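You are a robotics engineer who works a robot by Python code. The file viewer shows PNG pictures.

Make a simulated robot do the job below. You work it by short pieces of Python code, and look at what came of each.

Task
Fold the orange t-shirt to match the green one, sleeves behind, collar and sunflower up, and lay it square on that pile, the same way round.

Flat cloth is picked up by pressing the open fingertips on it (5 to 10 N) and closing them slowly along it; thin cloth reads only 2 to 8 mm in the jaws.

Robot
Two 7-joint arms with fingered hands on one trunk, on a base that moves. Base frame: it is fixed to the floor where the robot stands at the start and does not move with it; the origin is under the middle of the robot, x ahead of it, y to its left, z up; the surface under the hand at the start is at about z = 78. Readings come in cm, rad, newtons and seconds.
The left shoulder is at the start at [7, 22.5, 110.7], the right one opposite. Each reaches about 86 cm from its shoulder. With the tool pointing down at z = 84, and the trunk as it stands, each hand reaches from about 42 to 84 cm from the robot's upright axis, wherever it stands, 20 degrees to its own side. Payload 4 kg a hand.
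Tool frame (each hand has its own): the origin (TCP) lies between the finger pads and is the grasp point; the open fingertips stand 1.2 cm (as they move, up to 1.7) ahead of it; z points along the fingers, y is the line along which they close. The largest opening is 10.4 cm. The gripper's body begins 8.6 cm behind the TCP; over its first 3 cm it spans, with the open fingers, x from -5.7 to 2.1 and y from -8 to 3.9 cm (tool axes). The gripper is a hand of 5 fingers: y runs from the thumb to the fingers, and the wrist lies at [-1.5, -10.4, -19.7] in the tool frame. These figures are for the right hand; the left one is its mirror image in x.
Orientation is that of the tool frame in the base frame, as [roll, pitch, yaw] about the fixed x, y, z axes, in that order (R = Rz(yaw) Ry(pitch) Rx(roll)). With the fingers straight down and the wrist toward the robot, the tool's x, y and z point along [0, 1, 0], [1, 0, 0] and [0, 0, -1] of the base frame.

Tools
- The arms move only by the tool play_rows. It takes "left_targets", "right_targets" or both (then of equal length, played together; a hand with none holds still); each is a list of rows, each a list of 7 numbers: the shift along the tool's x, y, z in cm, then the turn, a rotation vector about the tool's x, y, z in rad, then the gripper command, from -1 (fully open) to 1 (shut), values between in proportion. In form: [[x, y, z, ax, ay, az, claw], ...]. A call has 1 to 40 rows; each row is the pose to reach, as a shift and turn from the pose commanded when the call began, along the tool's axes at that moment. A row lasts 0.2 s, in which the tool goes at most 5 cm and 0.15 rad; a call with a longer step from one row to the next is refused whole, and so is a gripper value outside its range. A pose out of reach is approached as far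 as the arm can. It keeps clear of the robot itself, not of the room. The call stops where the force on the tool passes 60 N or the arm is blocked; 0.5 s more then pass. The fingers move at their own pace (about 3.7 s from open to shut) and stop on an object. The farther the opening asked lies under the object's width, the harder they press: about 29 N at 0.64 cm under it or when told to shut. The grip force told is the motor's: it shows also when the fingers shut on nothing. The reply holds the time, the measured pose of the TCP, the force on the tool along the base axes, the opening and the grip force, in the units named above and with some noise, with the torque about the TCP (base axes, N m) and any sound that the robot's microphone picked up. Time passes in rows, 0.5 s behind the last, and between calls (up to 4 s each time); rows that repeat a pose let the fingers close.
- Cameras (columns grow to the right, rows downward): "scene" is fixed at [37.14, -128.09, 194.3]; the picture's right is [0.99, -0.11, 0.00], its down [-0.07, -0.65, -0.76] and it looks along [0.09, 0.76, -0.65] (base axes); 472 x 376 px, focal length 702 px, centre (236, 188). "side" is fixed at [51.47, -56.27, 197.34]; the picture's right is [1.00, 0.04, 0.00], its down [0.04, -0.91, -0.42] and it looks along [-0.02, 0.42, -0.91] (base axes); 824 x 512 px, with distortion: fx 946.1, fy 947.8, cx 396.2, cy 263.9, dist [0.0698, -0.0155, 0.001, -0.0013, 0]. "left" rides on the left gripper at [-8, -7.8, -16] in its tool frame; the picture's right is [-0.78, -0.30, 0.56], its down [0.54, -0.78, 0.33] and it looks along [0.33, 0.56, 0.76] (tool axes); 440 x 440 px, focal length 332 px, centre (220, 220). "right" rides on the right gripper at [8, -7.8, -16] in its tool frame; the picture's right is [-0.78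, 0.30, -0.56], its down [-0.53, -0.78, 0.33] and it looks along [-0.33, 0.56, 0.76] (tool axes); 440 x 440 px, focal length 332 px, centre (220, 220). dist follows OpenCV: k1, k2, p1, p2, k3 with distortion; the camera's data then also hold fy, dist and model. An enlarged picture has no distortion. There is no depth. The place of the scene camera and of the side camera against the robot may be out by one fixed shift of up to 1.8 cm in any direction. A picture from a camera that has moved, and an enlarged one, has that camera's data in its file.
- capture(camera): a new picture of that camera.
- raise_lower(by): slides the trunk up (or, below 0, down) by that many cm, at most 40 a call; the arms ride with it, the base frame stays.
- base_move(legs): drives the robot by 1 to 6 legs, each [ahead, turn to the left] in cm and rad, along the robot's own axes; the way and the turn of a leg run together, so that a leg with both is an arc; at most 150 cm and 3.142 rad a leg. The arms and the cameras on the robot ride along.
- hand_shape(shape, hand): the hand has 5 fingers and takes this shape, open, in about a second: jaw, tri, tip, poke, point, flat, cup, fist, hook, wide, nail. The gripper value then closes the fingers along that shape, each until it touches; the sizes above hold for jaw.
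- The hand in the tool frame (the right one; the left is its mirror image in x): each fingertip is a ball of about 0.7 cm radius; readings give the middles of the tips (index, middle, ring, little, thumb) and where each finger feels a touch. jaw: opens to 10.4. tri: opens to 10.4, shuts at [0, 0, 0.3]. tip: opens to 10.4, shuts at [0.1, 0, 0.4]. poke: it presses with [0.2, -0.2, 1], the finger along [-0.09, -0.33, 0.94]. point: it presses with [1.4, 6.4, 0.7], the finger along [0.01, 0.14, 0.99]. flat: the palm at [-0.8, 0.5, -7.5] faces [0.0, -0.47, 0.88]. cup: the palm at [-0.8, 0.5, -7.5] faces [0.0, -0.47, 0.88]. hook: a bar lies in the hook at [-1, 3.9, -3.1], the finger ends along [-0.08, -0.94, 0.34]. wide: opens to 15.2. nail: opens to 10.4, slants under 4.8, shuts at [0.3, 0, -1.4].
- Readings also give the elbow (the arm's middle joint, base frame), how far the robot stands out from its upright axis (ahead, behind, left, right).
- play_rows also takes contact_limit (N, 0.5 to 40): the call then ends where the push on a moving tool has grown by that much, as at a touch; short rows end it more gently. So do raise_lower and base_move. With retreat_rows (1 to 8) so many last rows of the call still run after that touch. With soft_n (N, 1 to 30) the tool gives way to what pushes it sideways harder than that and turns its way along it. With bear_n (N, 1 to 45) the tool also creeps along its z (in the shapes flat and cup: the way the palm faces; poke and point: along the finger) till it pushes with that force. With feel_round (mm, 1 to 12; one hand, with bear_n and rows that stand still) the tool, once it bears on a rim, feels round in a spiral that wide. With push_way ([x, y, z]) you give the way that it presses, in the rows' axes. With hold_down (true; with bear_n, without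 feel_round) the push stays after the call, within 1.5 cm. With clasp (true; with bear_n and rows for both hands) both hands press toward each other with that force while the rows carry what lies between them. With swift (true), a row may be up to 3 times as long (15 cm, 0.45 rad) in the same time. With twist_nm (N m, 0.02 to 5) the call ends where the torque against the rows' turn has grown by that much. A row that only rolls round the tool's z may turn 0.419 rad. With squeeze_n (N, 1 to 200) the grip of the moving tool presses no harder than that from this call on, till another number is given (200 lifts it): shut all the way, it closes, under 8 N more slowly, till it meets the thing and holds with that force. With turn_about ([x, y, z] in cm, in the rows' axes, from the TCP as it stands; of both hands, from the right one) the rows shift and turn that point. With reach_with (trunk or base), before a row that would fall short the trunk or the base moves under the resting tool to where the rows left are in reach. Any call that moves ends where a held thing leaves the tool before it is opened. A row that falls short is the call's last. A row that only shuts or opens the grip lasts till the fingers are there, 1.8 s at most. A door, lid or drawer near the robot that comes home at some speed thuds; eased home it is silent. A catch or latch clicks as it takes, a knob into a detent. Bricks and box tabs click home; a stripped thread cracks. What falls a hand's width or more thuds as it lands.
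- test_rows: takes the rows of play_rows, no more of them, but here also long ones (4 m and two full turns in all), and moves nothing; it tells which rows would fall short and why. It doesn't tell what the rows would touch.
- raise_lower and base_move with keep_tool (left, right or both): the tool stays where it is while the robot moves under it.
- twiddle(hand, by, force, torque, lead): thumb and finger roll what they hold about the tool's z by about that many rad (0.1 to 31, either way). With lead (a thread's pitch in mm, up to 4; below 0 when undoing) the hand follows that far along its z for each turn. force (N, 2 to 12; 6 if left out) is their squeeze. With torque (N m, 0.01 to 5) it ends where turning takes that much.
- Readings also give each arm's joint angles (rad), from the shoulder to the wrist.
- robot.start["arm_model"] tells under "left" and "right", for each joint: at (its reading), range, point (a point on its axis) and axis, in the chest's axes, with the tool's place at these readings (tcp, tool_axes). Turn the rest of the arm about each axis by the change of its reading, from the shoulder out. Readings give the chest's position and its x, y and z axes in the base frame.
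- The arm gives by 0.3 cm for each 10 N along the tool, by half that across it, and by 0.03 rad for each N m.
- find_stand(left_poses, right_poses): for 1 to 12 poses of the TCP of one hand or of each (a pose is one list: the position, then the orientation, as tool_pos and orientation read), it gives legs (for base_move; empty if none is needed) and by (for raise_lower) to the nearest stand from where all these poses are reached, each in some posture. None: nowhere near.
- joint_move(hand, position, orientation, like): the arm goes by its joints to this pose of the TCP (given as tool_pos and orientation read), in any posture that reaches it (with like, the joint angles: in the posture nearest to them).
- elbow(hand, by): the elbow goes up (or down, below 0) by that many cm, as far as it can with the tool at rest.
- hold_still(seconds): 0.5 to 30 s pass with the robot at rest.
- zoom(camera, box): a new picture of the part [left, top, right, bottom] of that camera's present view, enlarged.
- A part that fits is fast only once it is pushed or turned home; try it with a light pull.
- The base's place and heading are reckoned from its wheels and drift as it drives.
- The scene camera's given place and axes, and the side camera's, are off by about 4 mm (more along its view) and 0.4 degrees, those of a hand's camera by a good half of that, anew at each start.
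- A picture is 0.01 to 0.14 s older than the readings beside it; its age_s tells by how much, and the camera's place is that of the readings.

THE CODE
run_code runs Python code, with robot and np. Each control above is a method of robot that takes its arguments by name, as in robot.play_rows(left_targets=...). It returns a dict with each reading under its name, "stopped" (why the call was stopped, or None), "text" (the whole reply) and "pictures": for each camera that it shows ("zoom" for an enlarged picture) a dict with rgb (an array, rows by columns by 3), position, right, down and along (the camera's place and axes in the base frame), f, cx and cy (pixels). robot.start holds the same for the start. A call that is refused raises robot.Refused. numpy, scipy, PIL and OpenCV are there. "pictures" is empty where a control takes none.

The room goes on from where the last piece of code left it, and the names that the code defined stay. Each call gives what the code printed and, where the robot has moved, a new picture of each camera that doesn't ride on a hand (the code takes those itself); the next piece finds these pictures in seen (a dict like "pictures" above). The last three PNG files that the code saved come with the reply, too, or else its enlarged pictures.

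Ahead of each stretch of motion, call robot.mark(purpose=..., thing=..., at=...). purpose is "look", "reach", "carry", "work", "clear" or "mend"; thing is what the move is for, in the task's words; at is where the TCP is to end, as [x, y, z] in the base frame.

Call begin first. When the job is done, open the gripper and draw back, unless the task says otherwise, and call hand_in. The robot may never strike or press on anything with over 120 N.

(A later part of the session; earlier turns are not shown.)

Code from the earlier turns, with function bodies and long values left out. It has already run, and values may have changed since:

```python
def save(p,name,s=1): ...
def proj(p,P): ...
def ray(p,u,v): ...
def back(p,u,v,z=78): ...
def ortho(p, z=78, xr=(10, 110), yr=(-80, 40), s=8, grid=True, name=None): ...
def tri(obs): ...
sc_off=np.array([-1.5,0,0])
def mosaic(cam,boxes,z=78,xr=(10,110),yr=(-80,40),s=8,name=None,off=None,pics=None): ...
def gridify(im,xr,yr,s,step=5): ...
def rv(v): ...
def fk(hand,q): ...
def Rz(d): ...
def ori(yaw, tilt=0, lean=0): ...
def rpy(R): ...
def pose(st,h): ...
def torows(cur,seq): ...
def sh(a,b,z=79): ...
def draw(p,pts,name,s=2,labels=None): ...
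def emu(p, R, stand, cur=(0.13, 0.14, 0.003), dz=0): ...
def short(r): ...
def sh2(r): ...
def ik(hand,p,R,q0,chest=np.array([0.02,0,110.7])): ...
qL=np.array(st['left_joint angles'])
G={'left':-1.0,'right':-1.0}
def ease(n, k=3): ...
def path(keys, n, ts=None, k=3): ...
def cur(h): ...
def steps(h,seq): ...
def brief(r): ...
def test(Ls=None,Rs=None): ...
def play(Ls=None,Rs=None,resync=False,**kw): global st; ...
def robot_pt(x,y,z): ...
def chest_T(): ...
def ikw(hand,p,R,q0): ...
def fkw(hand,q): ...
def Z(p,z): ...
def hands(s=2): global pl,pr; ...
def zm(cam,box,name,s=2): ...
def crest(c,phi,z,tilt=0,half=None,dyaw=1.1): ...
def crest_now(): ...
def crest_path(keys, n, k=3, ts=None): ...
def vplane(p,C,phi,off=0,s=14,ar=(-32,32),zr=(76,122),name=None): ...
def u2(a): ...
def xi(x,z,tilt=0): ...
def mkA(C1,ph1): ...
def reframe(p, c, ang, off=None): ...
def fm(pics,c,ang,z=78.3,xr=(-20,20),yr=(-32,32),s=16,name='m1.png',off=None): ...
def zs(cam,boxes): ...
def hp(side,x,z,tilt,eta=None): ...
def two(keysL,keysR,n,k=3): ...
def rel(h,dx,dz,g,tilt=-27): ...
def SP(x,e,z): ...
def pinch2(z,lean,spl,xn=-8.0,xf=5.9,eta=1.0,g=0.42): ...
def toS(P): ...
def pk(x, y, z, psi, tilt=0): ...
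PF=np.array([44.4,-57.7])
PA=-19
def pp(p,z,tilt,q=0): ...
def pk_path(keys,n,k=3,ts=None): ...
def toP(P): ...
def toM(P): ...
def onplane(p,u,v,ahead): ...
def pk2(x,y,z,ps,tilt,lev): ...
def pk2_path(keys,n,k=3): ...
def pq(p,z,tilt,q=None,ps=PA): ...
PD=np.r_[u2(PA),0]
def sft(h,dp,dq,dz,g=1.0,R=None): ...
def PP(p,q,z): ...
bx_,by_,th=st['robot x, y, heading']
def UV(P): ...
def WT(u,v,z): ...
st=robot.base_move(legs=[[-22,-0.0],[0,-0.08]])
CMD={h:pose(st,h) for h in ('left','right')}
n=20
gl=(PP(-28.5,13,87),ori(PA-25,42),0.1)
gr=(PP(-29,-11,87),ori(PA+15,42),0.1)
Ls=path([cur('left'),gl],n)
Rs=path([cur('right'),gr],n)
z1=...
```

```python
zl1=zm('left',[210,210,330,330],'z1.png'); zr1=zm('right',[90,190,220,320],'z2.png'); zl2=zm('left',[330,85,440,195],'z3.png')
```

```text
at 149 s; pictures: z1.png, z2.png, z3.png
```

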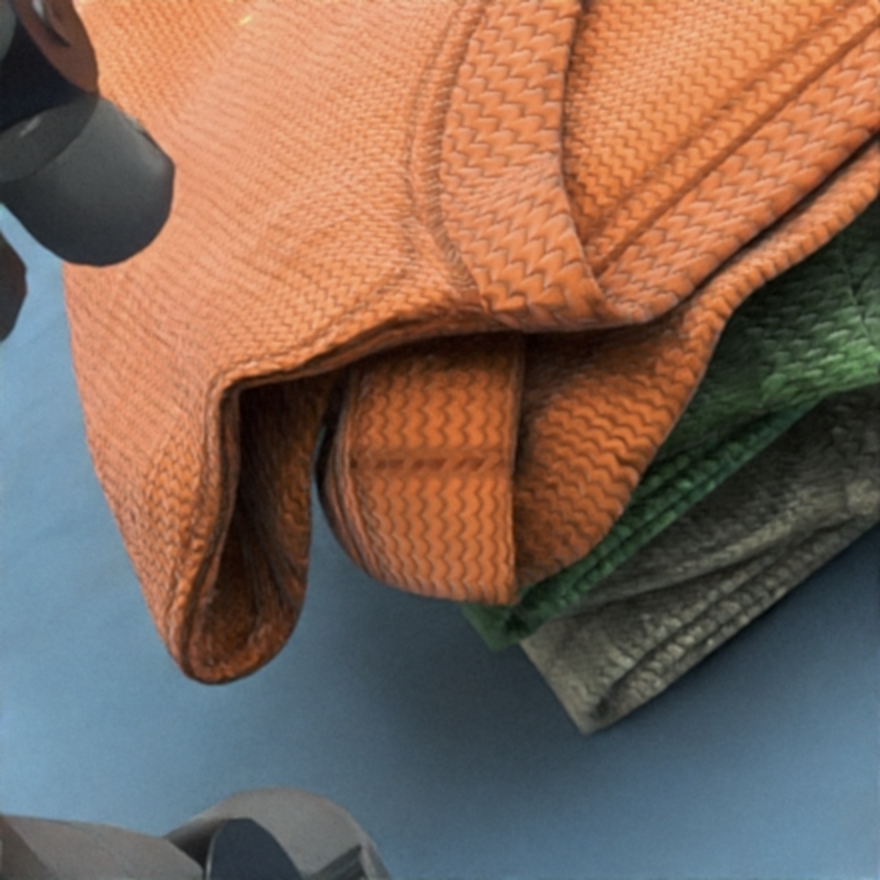

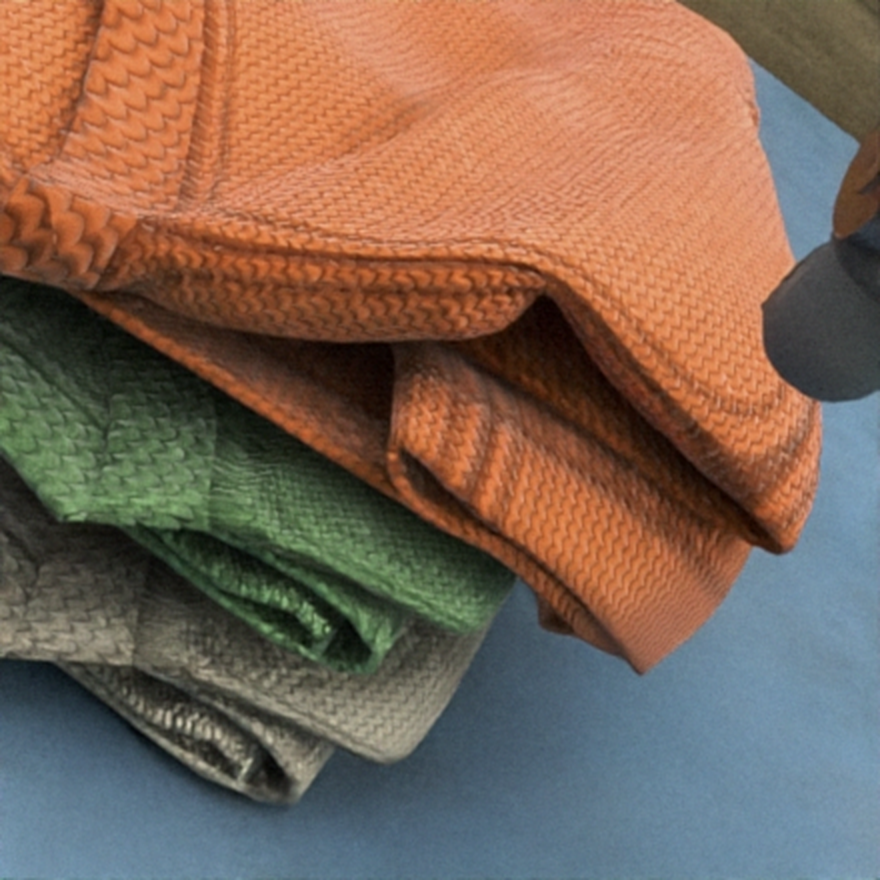

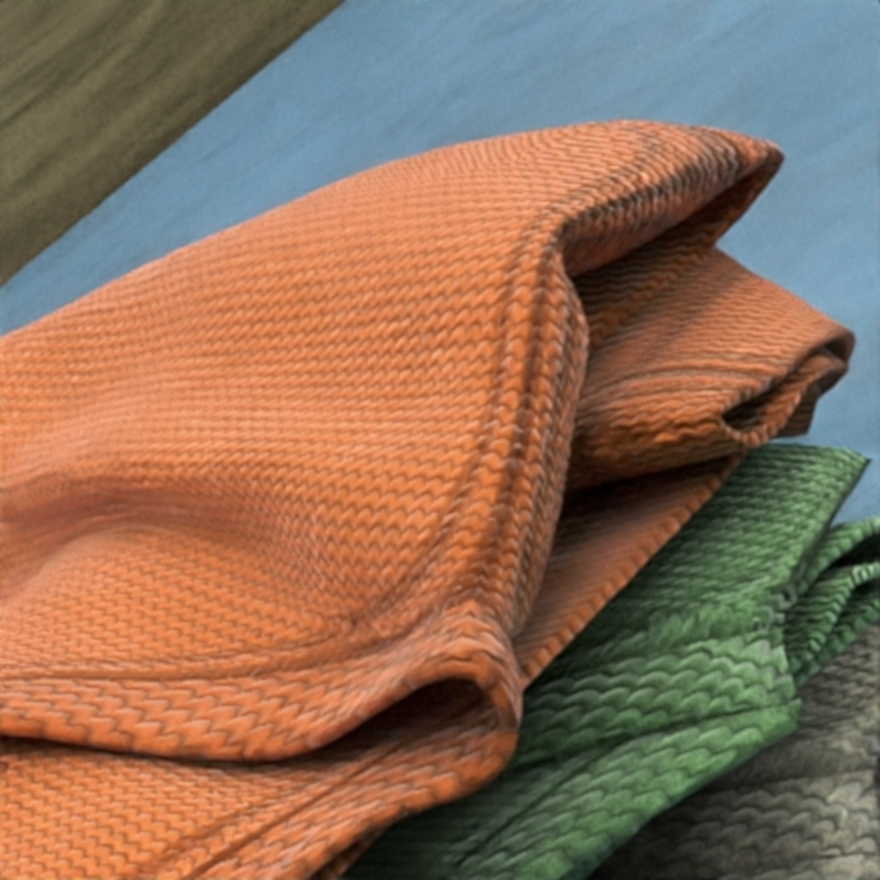

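```python
qs=dict(z1); qs['position']=z1['position']+sc_off
def T(nm,*obs):
    X,res=tri([(p,u/2,v/2) for p,u,v in obs]); print(nm,toP(X),res); return X
T('R shoulder tip',(zr1,790,553),(zl2,783,155)); T('R kink',(zr1,545,280),(zl2,555,235)); T('R hem corner',(zr1,643,673),(zl2,852,340))
T('R hem seam',(zr1,395,460),(zl2,725,430)); T('green collar tip R',(zr1,62,520),(zl2,800,708)); T('green corner R',(zr1,470,635),(zl2,868,457))
T('L kink',(zl1,222,380),(qs,287,503)); T('L collar tip',(zl1,620,325),(qs,196,580)); T('L shoulder tip?',(zl1,200,683),(qs,335,497))
for nm,uv in [('L shoulder tip',(215,683)),('L hem fold',(515,603)),('beige corner',(588,733)),('green corner',(500,652)),('flap inner',(335,380))]:
    d=ray(zl1,uv[0]/2,uv[1]/2); print(nm,[toP(zl1['position']+d*((pp_-toP(zl1['position'])[0])/(d@PD))).tolist() for pp_ in (-22,-20.5,-19)])
print(toP(zl1['position']),toP(zr1['position']))
```

```text
R shoulder tip [-19.37 -11.77  83.92] [0.16 0.16]
R kink [-21.56  -7.13  85.62] [0.18 0.18]
R hem corner [-19.56 -11.22  81.58] [0.28 0.28]
R hem seam [-22.33  -7.02  83.04] [0.18 0.18]
green collar tip R [-24.35  -4.6   81.14] [0.23 0.23]
green corner R [-21.41  -9.02  81.35] [0.16 0.16]
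L kink [-21.43  11.03  84.83] [0.18 0.18]
L collar tip [-24.03   7.77  83.49] [0.07 0.07]
L shoulder tip? [-20.64  13.52  82.07] [0. 0.]
L shoulder tip [[-22.0, 13.35, 82.55], [-20.5, 13.39, 81.88], [-19.0, 13.44, 81.22]]
L hem fold [[-22.0, 10.25, 80.95], [-20.5, 10.1, 80.18], [-19.0, 9.96, 79.42]]
beige corner [[-22.0, 10.52, 79.18], [-20.5, 10.39, 78.31], [-19.0, 10.27, 77.44]]
green corner [[-22.0, 10.72, 80.63], [-20.5, 10.6, 79.84], [-19.0, 10.49, 79.06]]
flap inner [[-22.0, 10.26, 84.3], [-20.5, 10.12, 83.74], [-19.0, 9.98, 83.17]]
[-46.93  12.6   93.67] [-47.    -7.43  93.65]
at 149 s; pictures: none, as the robot has not moved
```

```python
def by_thumb(Pt,R,o=2.5): return np.array(Pt)-R@np.array([0,-o,0.33])
RL=ori(PA-22,50); RR=ori(PA+18,50); g3=0.33
tL=PP(-19.6,11.4,83.6); tR=PP(-19.0,-9.2,83.9)
dL=np.r_[u2(PA-22),0]; dR=np.r_[u2(PA+18),0]
Ls=path([cur('left'),(by_thumb(tL-5*dL,RL),RL,g3),(by_thumb(tL,RL),RL,g3)],12,k=3)
Rs=path([cur('right'),(by_thumb(tR-5*dR,RR),RR,g3),(by_thumb(tR,RR),RR,g3)],12,k=3)
if test(Ls,Rs):
    play(Ls,Rs); hands()
    z1=zm('scene',[90,290,270,376],'z1.png')
```

```text
L steps (np.float64(1.48), 0.026)
R steps (np.float64(1.57), 0.025)
ok
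{'stopped': None, 'time_s': 152.1, 'left_tool_pos': [30.54, -41.42, 85.7], 'left_force': [0.2, -0.5, -1.7], 'left_opening': 3.69, 'left_gripper_force': 0.2, 'right_tool_pos': [24.78, -60.2, 85.98], 'right_force': [0.2, -1.5, 0.9], 'right_opening': 3.53, 'right_gripper_force': 0.2}
wall 19.1
at 152 s; pictures: scene, side, l.png, r.png, z1.png
```

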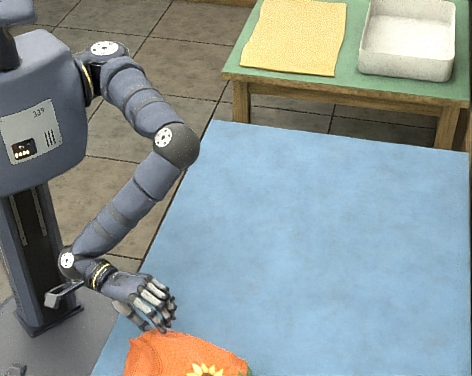

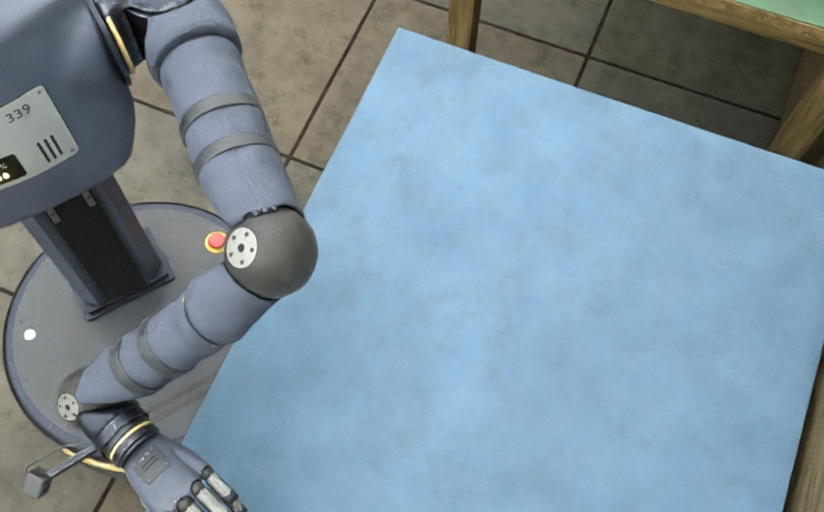

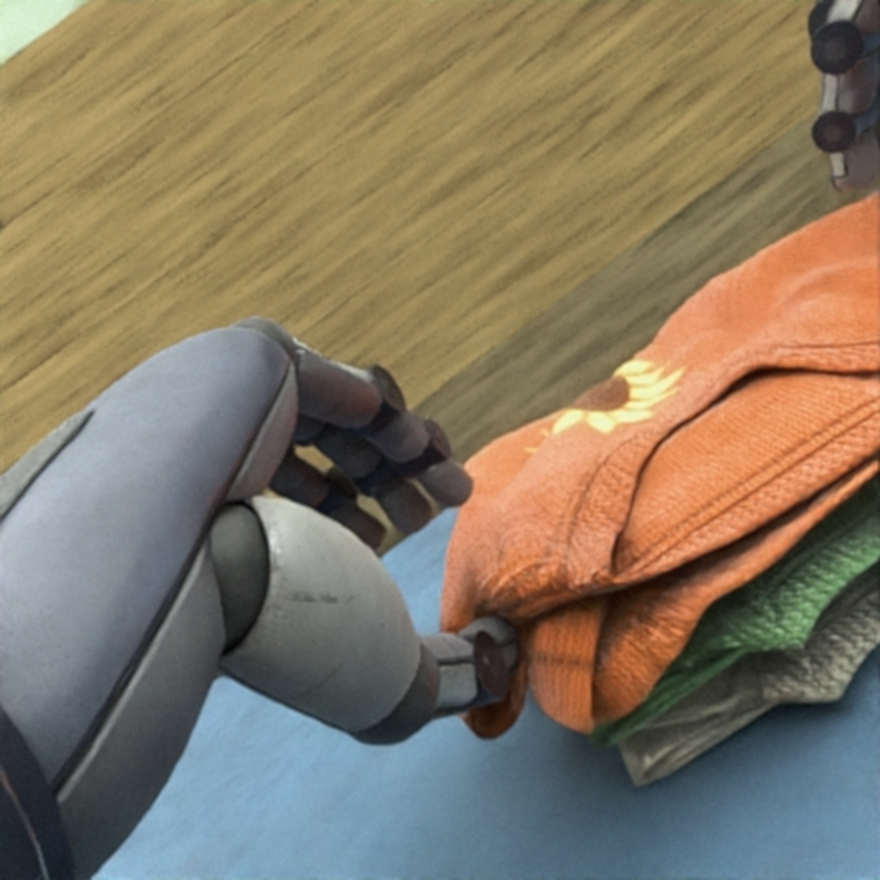

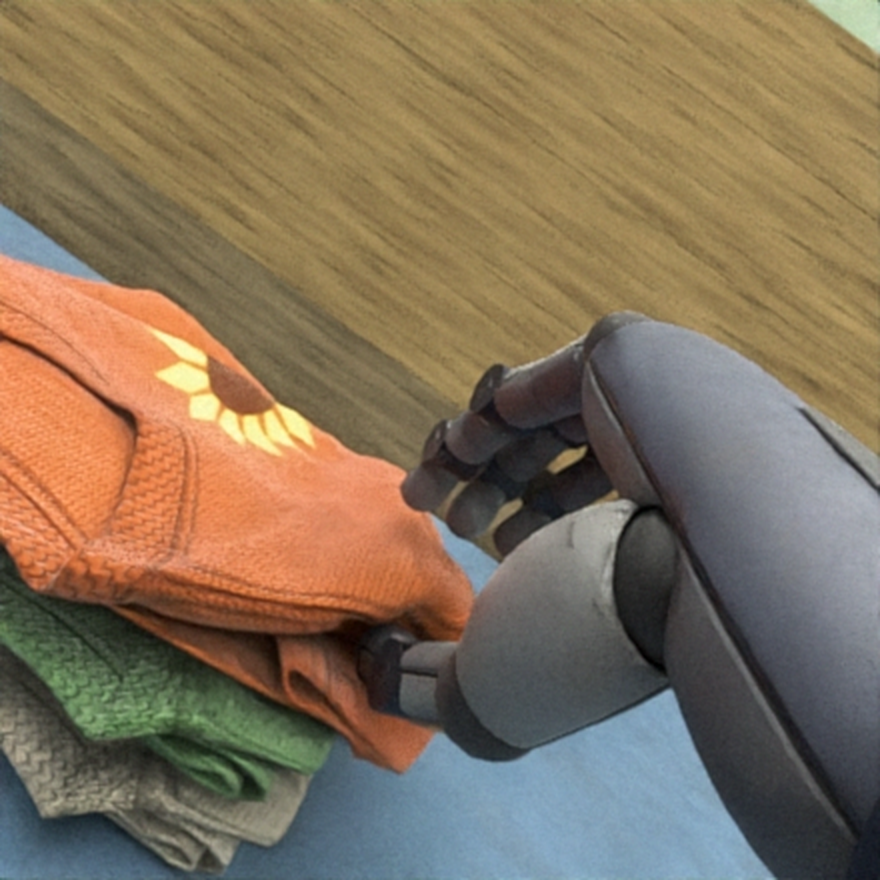

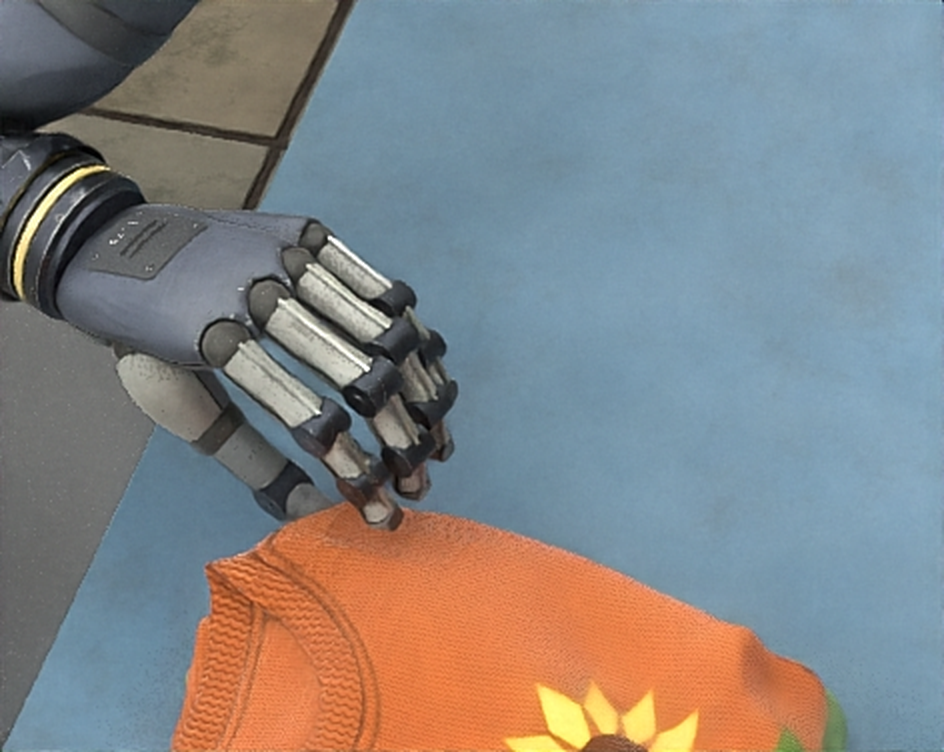

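```python
zl1=zm('left',[195,260,315,380],'z1.png'); zr1=zm('right',[130,270,250,390],'z2.png'); z3=zm('scene',[130,310,200,355],'z3.png')
```

```text
at 152 s; pictures: z1.png, z2.png, z3.png
```

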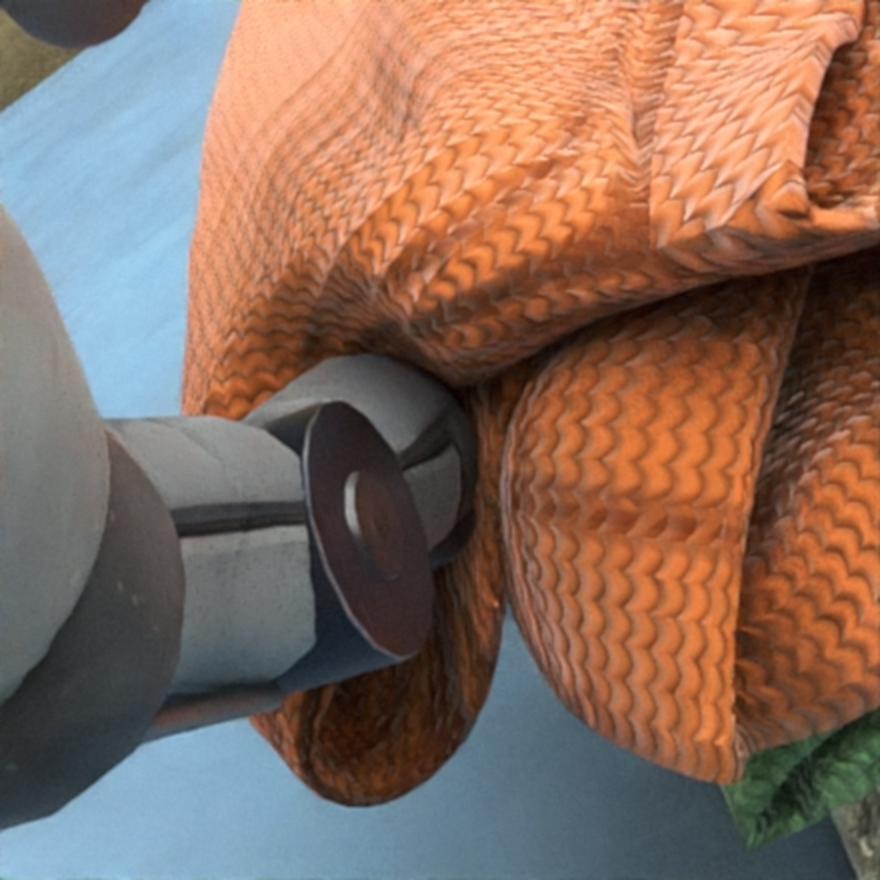

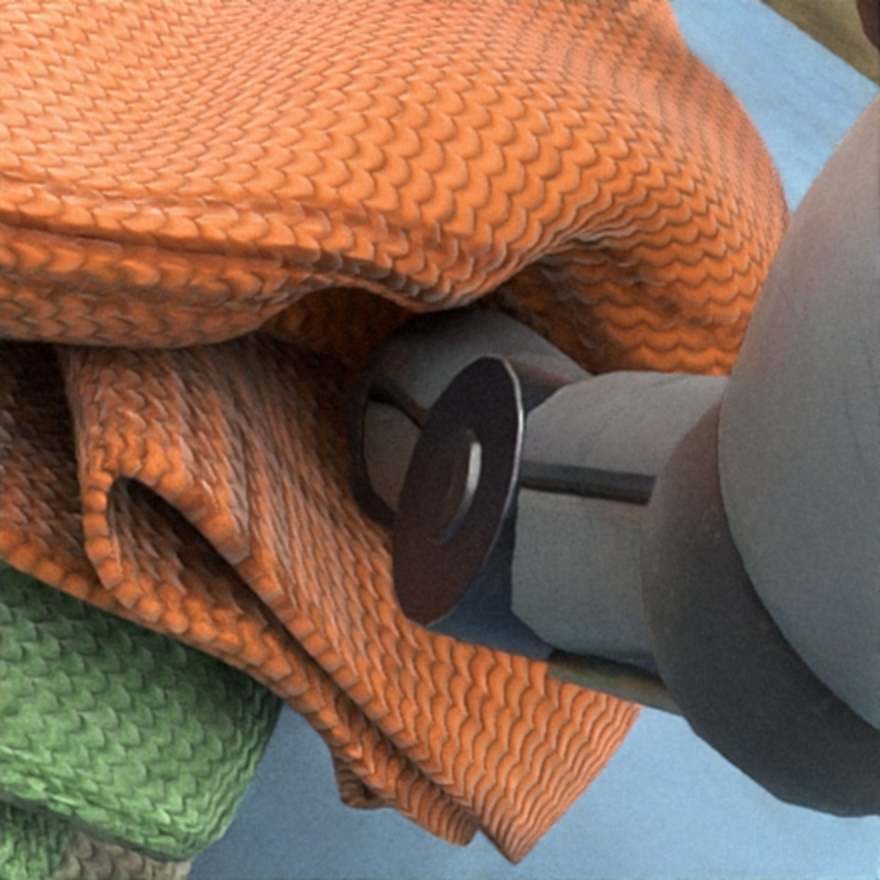

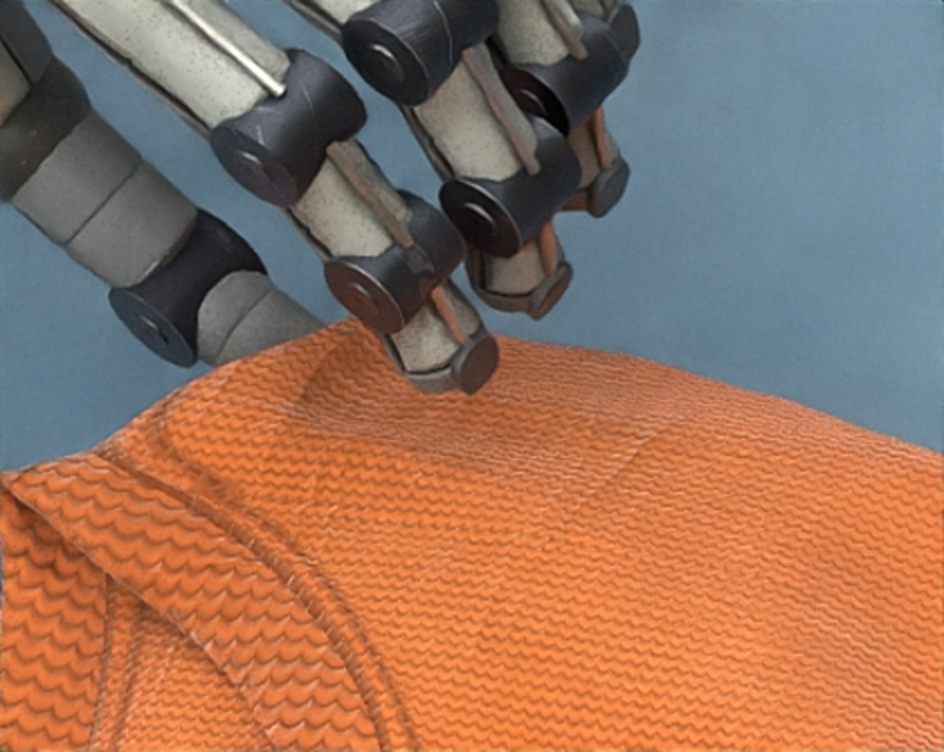

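```python
import time
hands()
print(st['text'])
```

```text
time_s: 152.1
left_tool_pos: [30.54, -41.42, 85.7]
left_orientation: [2.269, -0.003, 0.858]
left_force: [0.2, -0.5, -1.7]
left_torque: [-0.02, 0.0, 0.05]
left_opening: 3.69
left_gripper_force: 0.2
left_shape: jaw
left_fingertips: [[-0.58, 2.51, 0.4], [1.06, 2.48, 0.45], [2.72, 2.48, -0.07], [4.23, 2.83, -1.25], [0.01, -2.61, 0.24]]
left_joint angles: [1.566, -0.077, -2.239, 1.672, 0.279, -1.923, 2.309]
left_elbow: [37.1, -15.6, 109.6]
right_tool_pos: [24.78, -60.2, 85.98]
right_orientation: [2.269, 0.0, 1.553]
right_force: [0.2, -1.5, 0.9]
right_torque: [0.3, -0.05, 0.09]
right_opening: 3.53
right_gripper_force: 0.2
right_shape: jaw
right_fingertips: [[0.57, 2.51, 0.44], [-1.07, 2.47, 0.28], [-2.79, 2.48, -0.04], [-4.28, 2.7, -1.19], [-0.06, -2.48, 0.28]]
right_joint angles: [0.846, 0.578, -0.752, 1.005, 2.429, -0.791, -1.581]
right_elbow: [-17.3, -37.9, 93.3]
left joints allow a turn about the tool's z of: [2.094, -0.698]
right joints allow a turn about the tool's z of: [1.047, -0.698]
trunk travel left (down, up): [-60.3, 33.7]
robot x, y, heading: [0.45, 7.85, -1.003]
stands out: [76.0, 27.0, 31.0, 47.0]
chest position: [0.13, 7.96, 111.05]
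chest axes: [[0.5394, -0.8421, -0.0002], [0.8421, 0.5394, 0.0003], [-0.0002, -0.0003, 1.0]]
at 152 s; pictures: l.png, r.png
```

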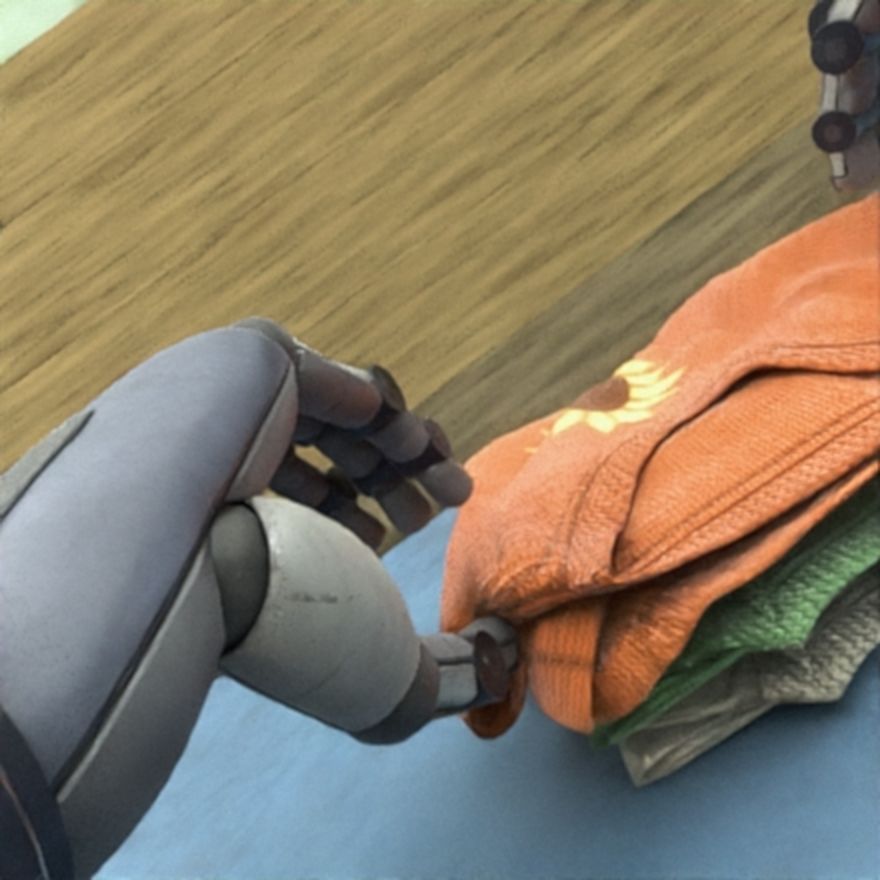

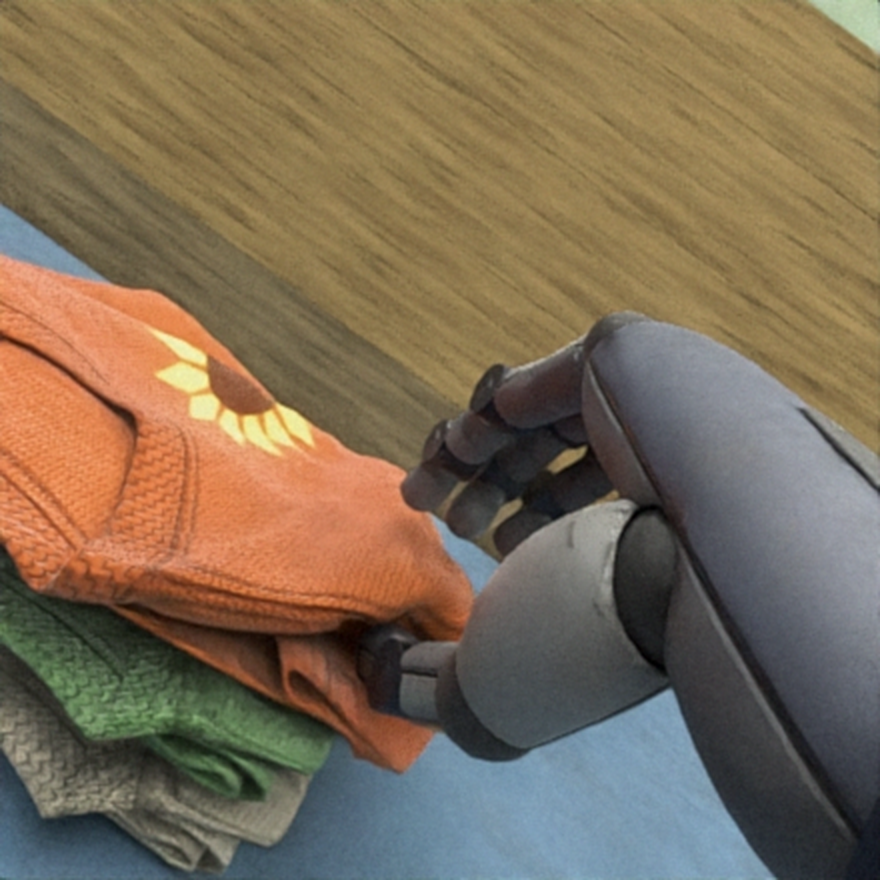

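```python
print(dL,dR,CMD['left'][0],CMD['right'][0],G)
robot.mark(purpose='mend',thing='orange t-shirt shoulders',at=[float(x) for x in CMD['left'][0]+0.9*np.array([dL[0],dL[1],0])/np.hypot(dL[0],dL[1])])
def hd(d): d=np.array([d[0],d[1],0.]); return d/np.linalg.norm(d)
n=8
Ls=[(CMD['left'][0]+min(1,(i+1)/6)*(0.9*hd(dL)+np.array([0,0,-0.4])),CMD['left'][1],min(1,0.33+0.67*(i+1)/6)) for i in range(n)]
Rs=[(CMD['right'][0]+min(1,(i+1)/6)*(0.9*hd(dR)+np.array([0,0,-0.4])),CMD['right'][1],min(1,0.33+0.67*(i+1)/6)) for i in range(n)]
if test(Ls,Rs):
    play(Ls,Rs)
    hands()
    print(st['text'])
```

```text
[ 0.75470958 -0.65605903  0.        ] [ 0.9998477  -0.01745241  0.        ] [ 30.60132124 -41.42837073  85.72723102] [ 24.79388815 -60.23660956  86.02723102] {'left': 0.33, 'right': 0.33}
L steps (np.float64(0.16), 0.0)
R steps (np.float64(0.16), 0.0)
ok
{'stopped': None, 'time_s': 154.2, 'left_tool_pos': [31.27, -42.01, 85.31], 'left_force': [1.3, -1.6, -1.6], 'left_opening': 0.0, 'left_gripper_force': 28.7, 'right_tool_pos': [25.67, -60.26, 85.61], 'right_force': [-0.3, -2.2, 1.7], 'right_opening': 0.0, 'right_gripper_force': 17.2}
wall 43.8
time_s: 154.2
left_tool_pos: [31.27, -42.01, 85.31]
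left_orientation: [2.269, -0.003, 0.858]
left_force: [1.3, -1.6, -1.6]
left_mean force: [1.45, -1.67, -1.47]
left_torque: [-0.09, -0.06, 0.15]
left_opening: 0.0
left_gripper_force: 28.7
left_shape: jaw
left_fingertips: [[-0.49, 0.48, 0.46], [1.21, 0.25, 0.41], [2.74, -0.07, 0.12], [4.33, 0.23, -1.23], [0.07, -0.73, 0.35]]
left_joint angles: [1.459, 0.005, -2.121, 1.651, 0.105, -1.922, 2.162]
left_elbow: [39.2, -14.1, 106.1]
right_tool_pos: [25.67, -60.26, 85.61]
right_orientation: [2.269, 0.001, 1.552]
right_force: [-0.3, -2.2, 1.7]
right_mean force: [-0.31, -1.75, 1.76]
right_torque: [0.15, 0.23, 0.23]
right_opening: 0.0
right_gripper_force: 17.2
right_shape: jaw
right_fingertips: [[0.7, 0.24, 0.36], [-1.09, 0.46, 0.5], [-2.8, 0.02, -0.02], [-4.27, 0.03, -1.29], [0.05, -1.31, 0.48]]
right_joint angles: [0.859, 0.555, -0.756, 0.979, 2.424, -0.791, -1.587]
right_elbow: [-16.4, -37.9, 93.1]
left joints allow a turn about the tool's z of: [2.094, -0.175]
right joints allow a turn about the tool's z of: [1.047, -0.698]
trunk travel left (down, up): [-60.3, 33.7]
robot x, y, heading: [0.45, 7.85, -1.003]
stands out: [75.0, 27.0, 31.0, 46.0]
chest position: [0.15, 7.97, 110.76]
chest axes: [[0.5394, -0.8421, -0.0002], [0.8421, 0.5394, 0.0001], [0.0, -0.0002, 1.0]]
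at 155 s; pictures: scene, side, l.png, r.png
```

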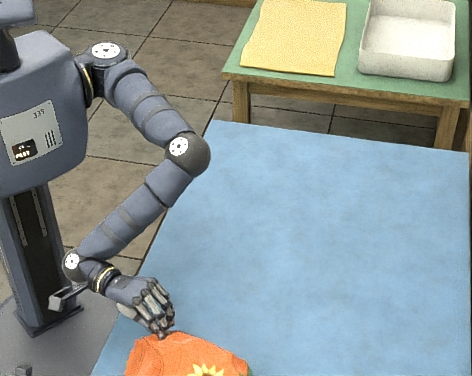

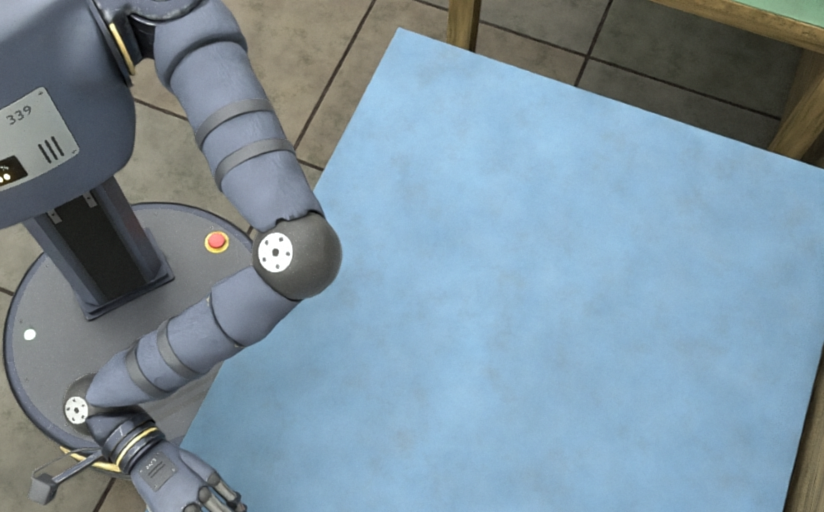

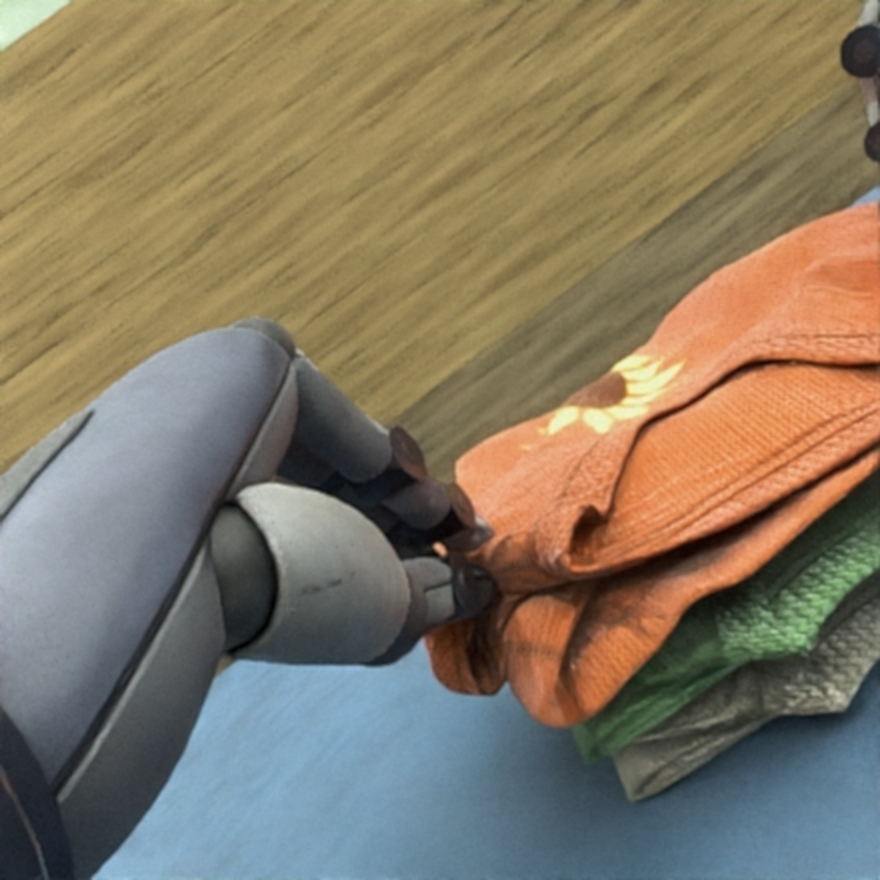

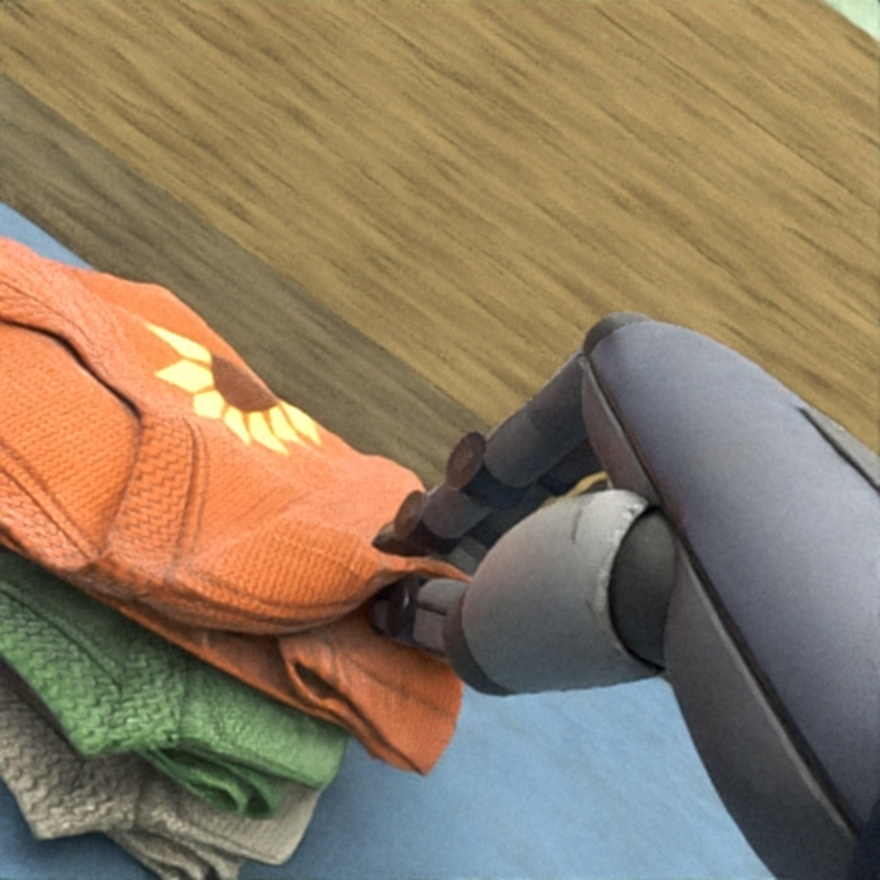

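```python
zm('left',[180,230,310,360],'l.png',2); zm('right',[140,230,270,360],'r.png',2)
zm('scene',[110,290,230,376],'s.png',2)
```

```text
at 155 s; pictures: l.png, r.png, s.png
```

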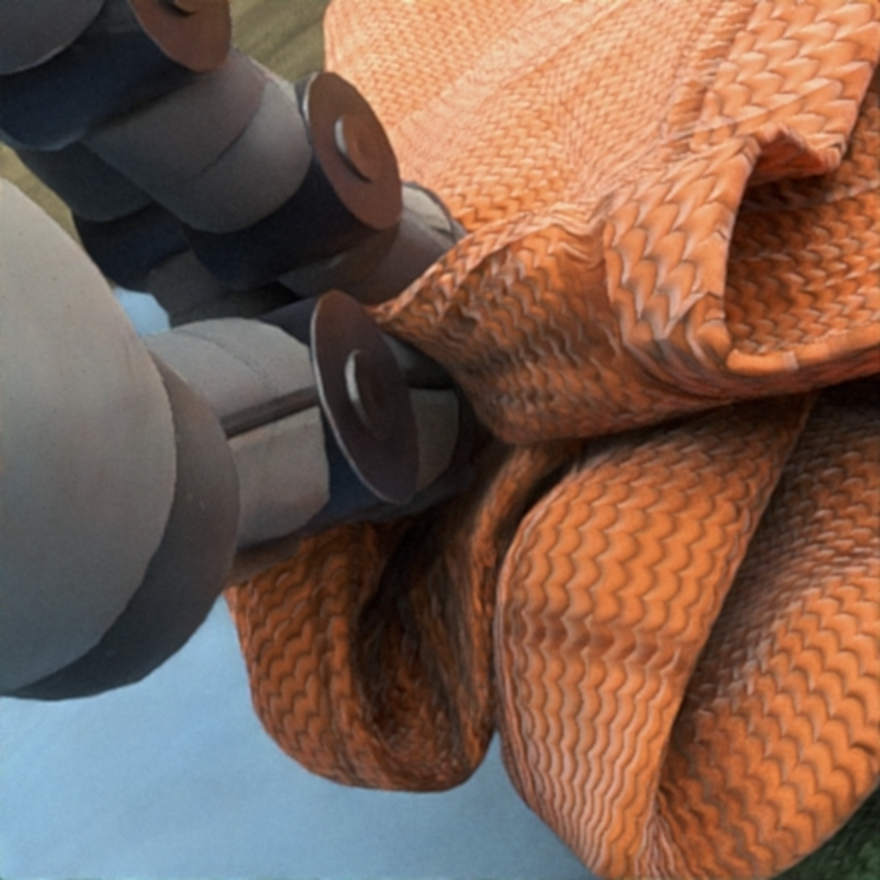

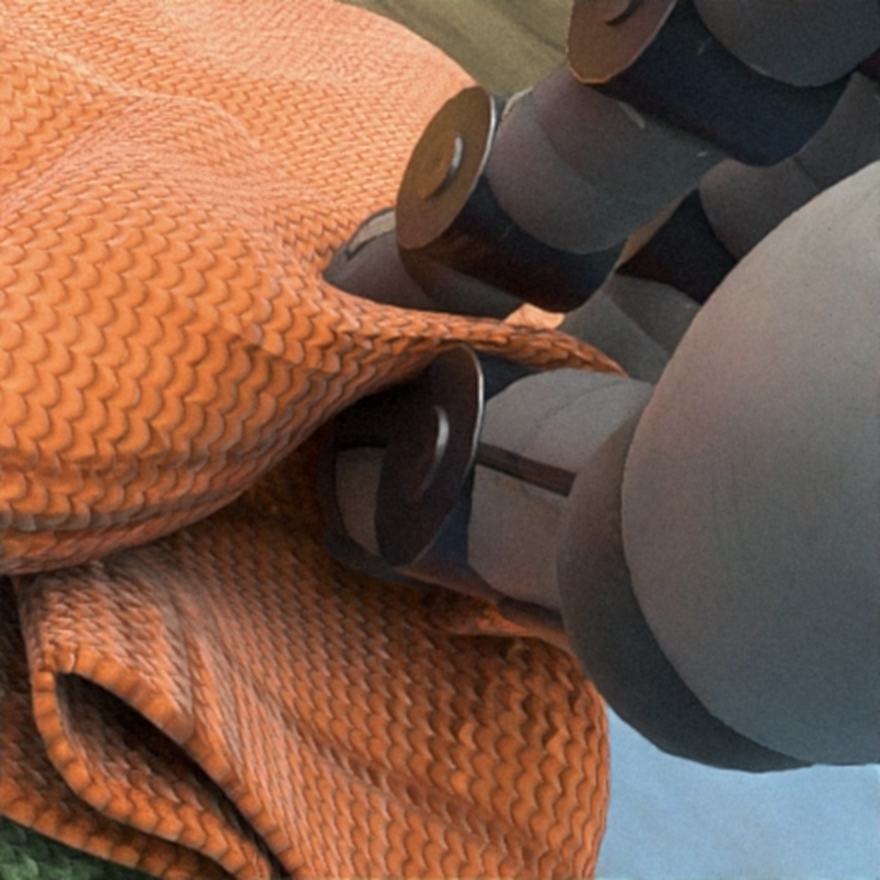

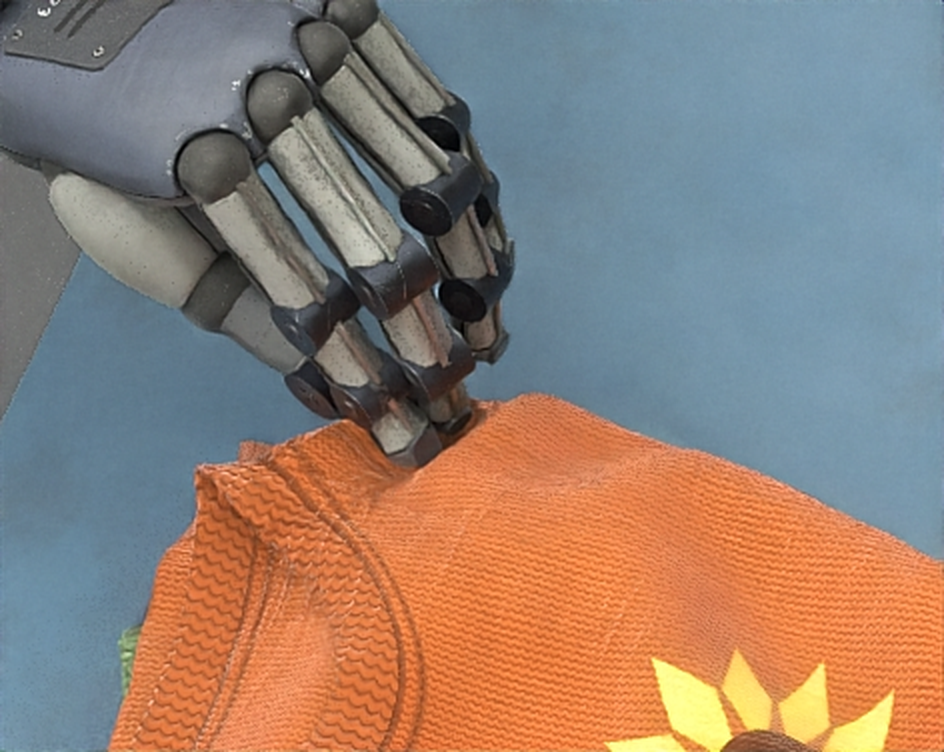

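```python
robot.mark(purpose='mend',thing='orange t-shirt',at=[31.3,-42.0,101.3])
st=robot.raise_lower(by=16); CMD={h:pose(st,h) for h in ('left','right')}; brief(st); hands()
print(st['left_fingertips'],st['right_fingertips'])
```

```text
{'stopped': None, 'time_s': 157.8, 'left_tool_pos': [31.25, -42.1, 101.26], 'left_force': [0.4, -0.6, -1.9], 'left_opening': 0.0, 'left_gripper_force': 29.0, 'right_tool_pos': [25.69, -60.25, 101.48], 'right_force': [1.0, -0.7, 1.5], 'right_opening': 0.0, 'right_gripper_force': 29.0}
[[-0.72, 0.45, 0.44], [0.68, 0.25, 0.53], [2.74, -0.07, 0.12], [4.33, 0.23, -1.23], [-0.16, -0.69, 0.41]] [[0.62, 0.39, 0.49], [-1.39, 0.46, 0.44], [-2.8, 0.02, -0.02], [-4.27, 0.03, -1.29], [0.0, -0.85, 0.43]]
at 158 s; pictures: scene, side, l.png, r.png
```

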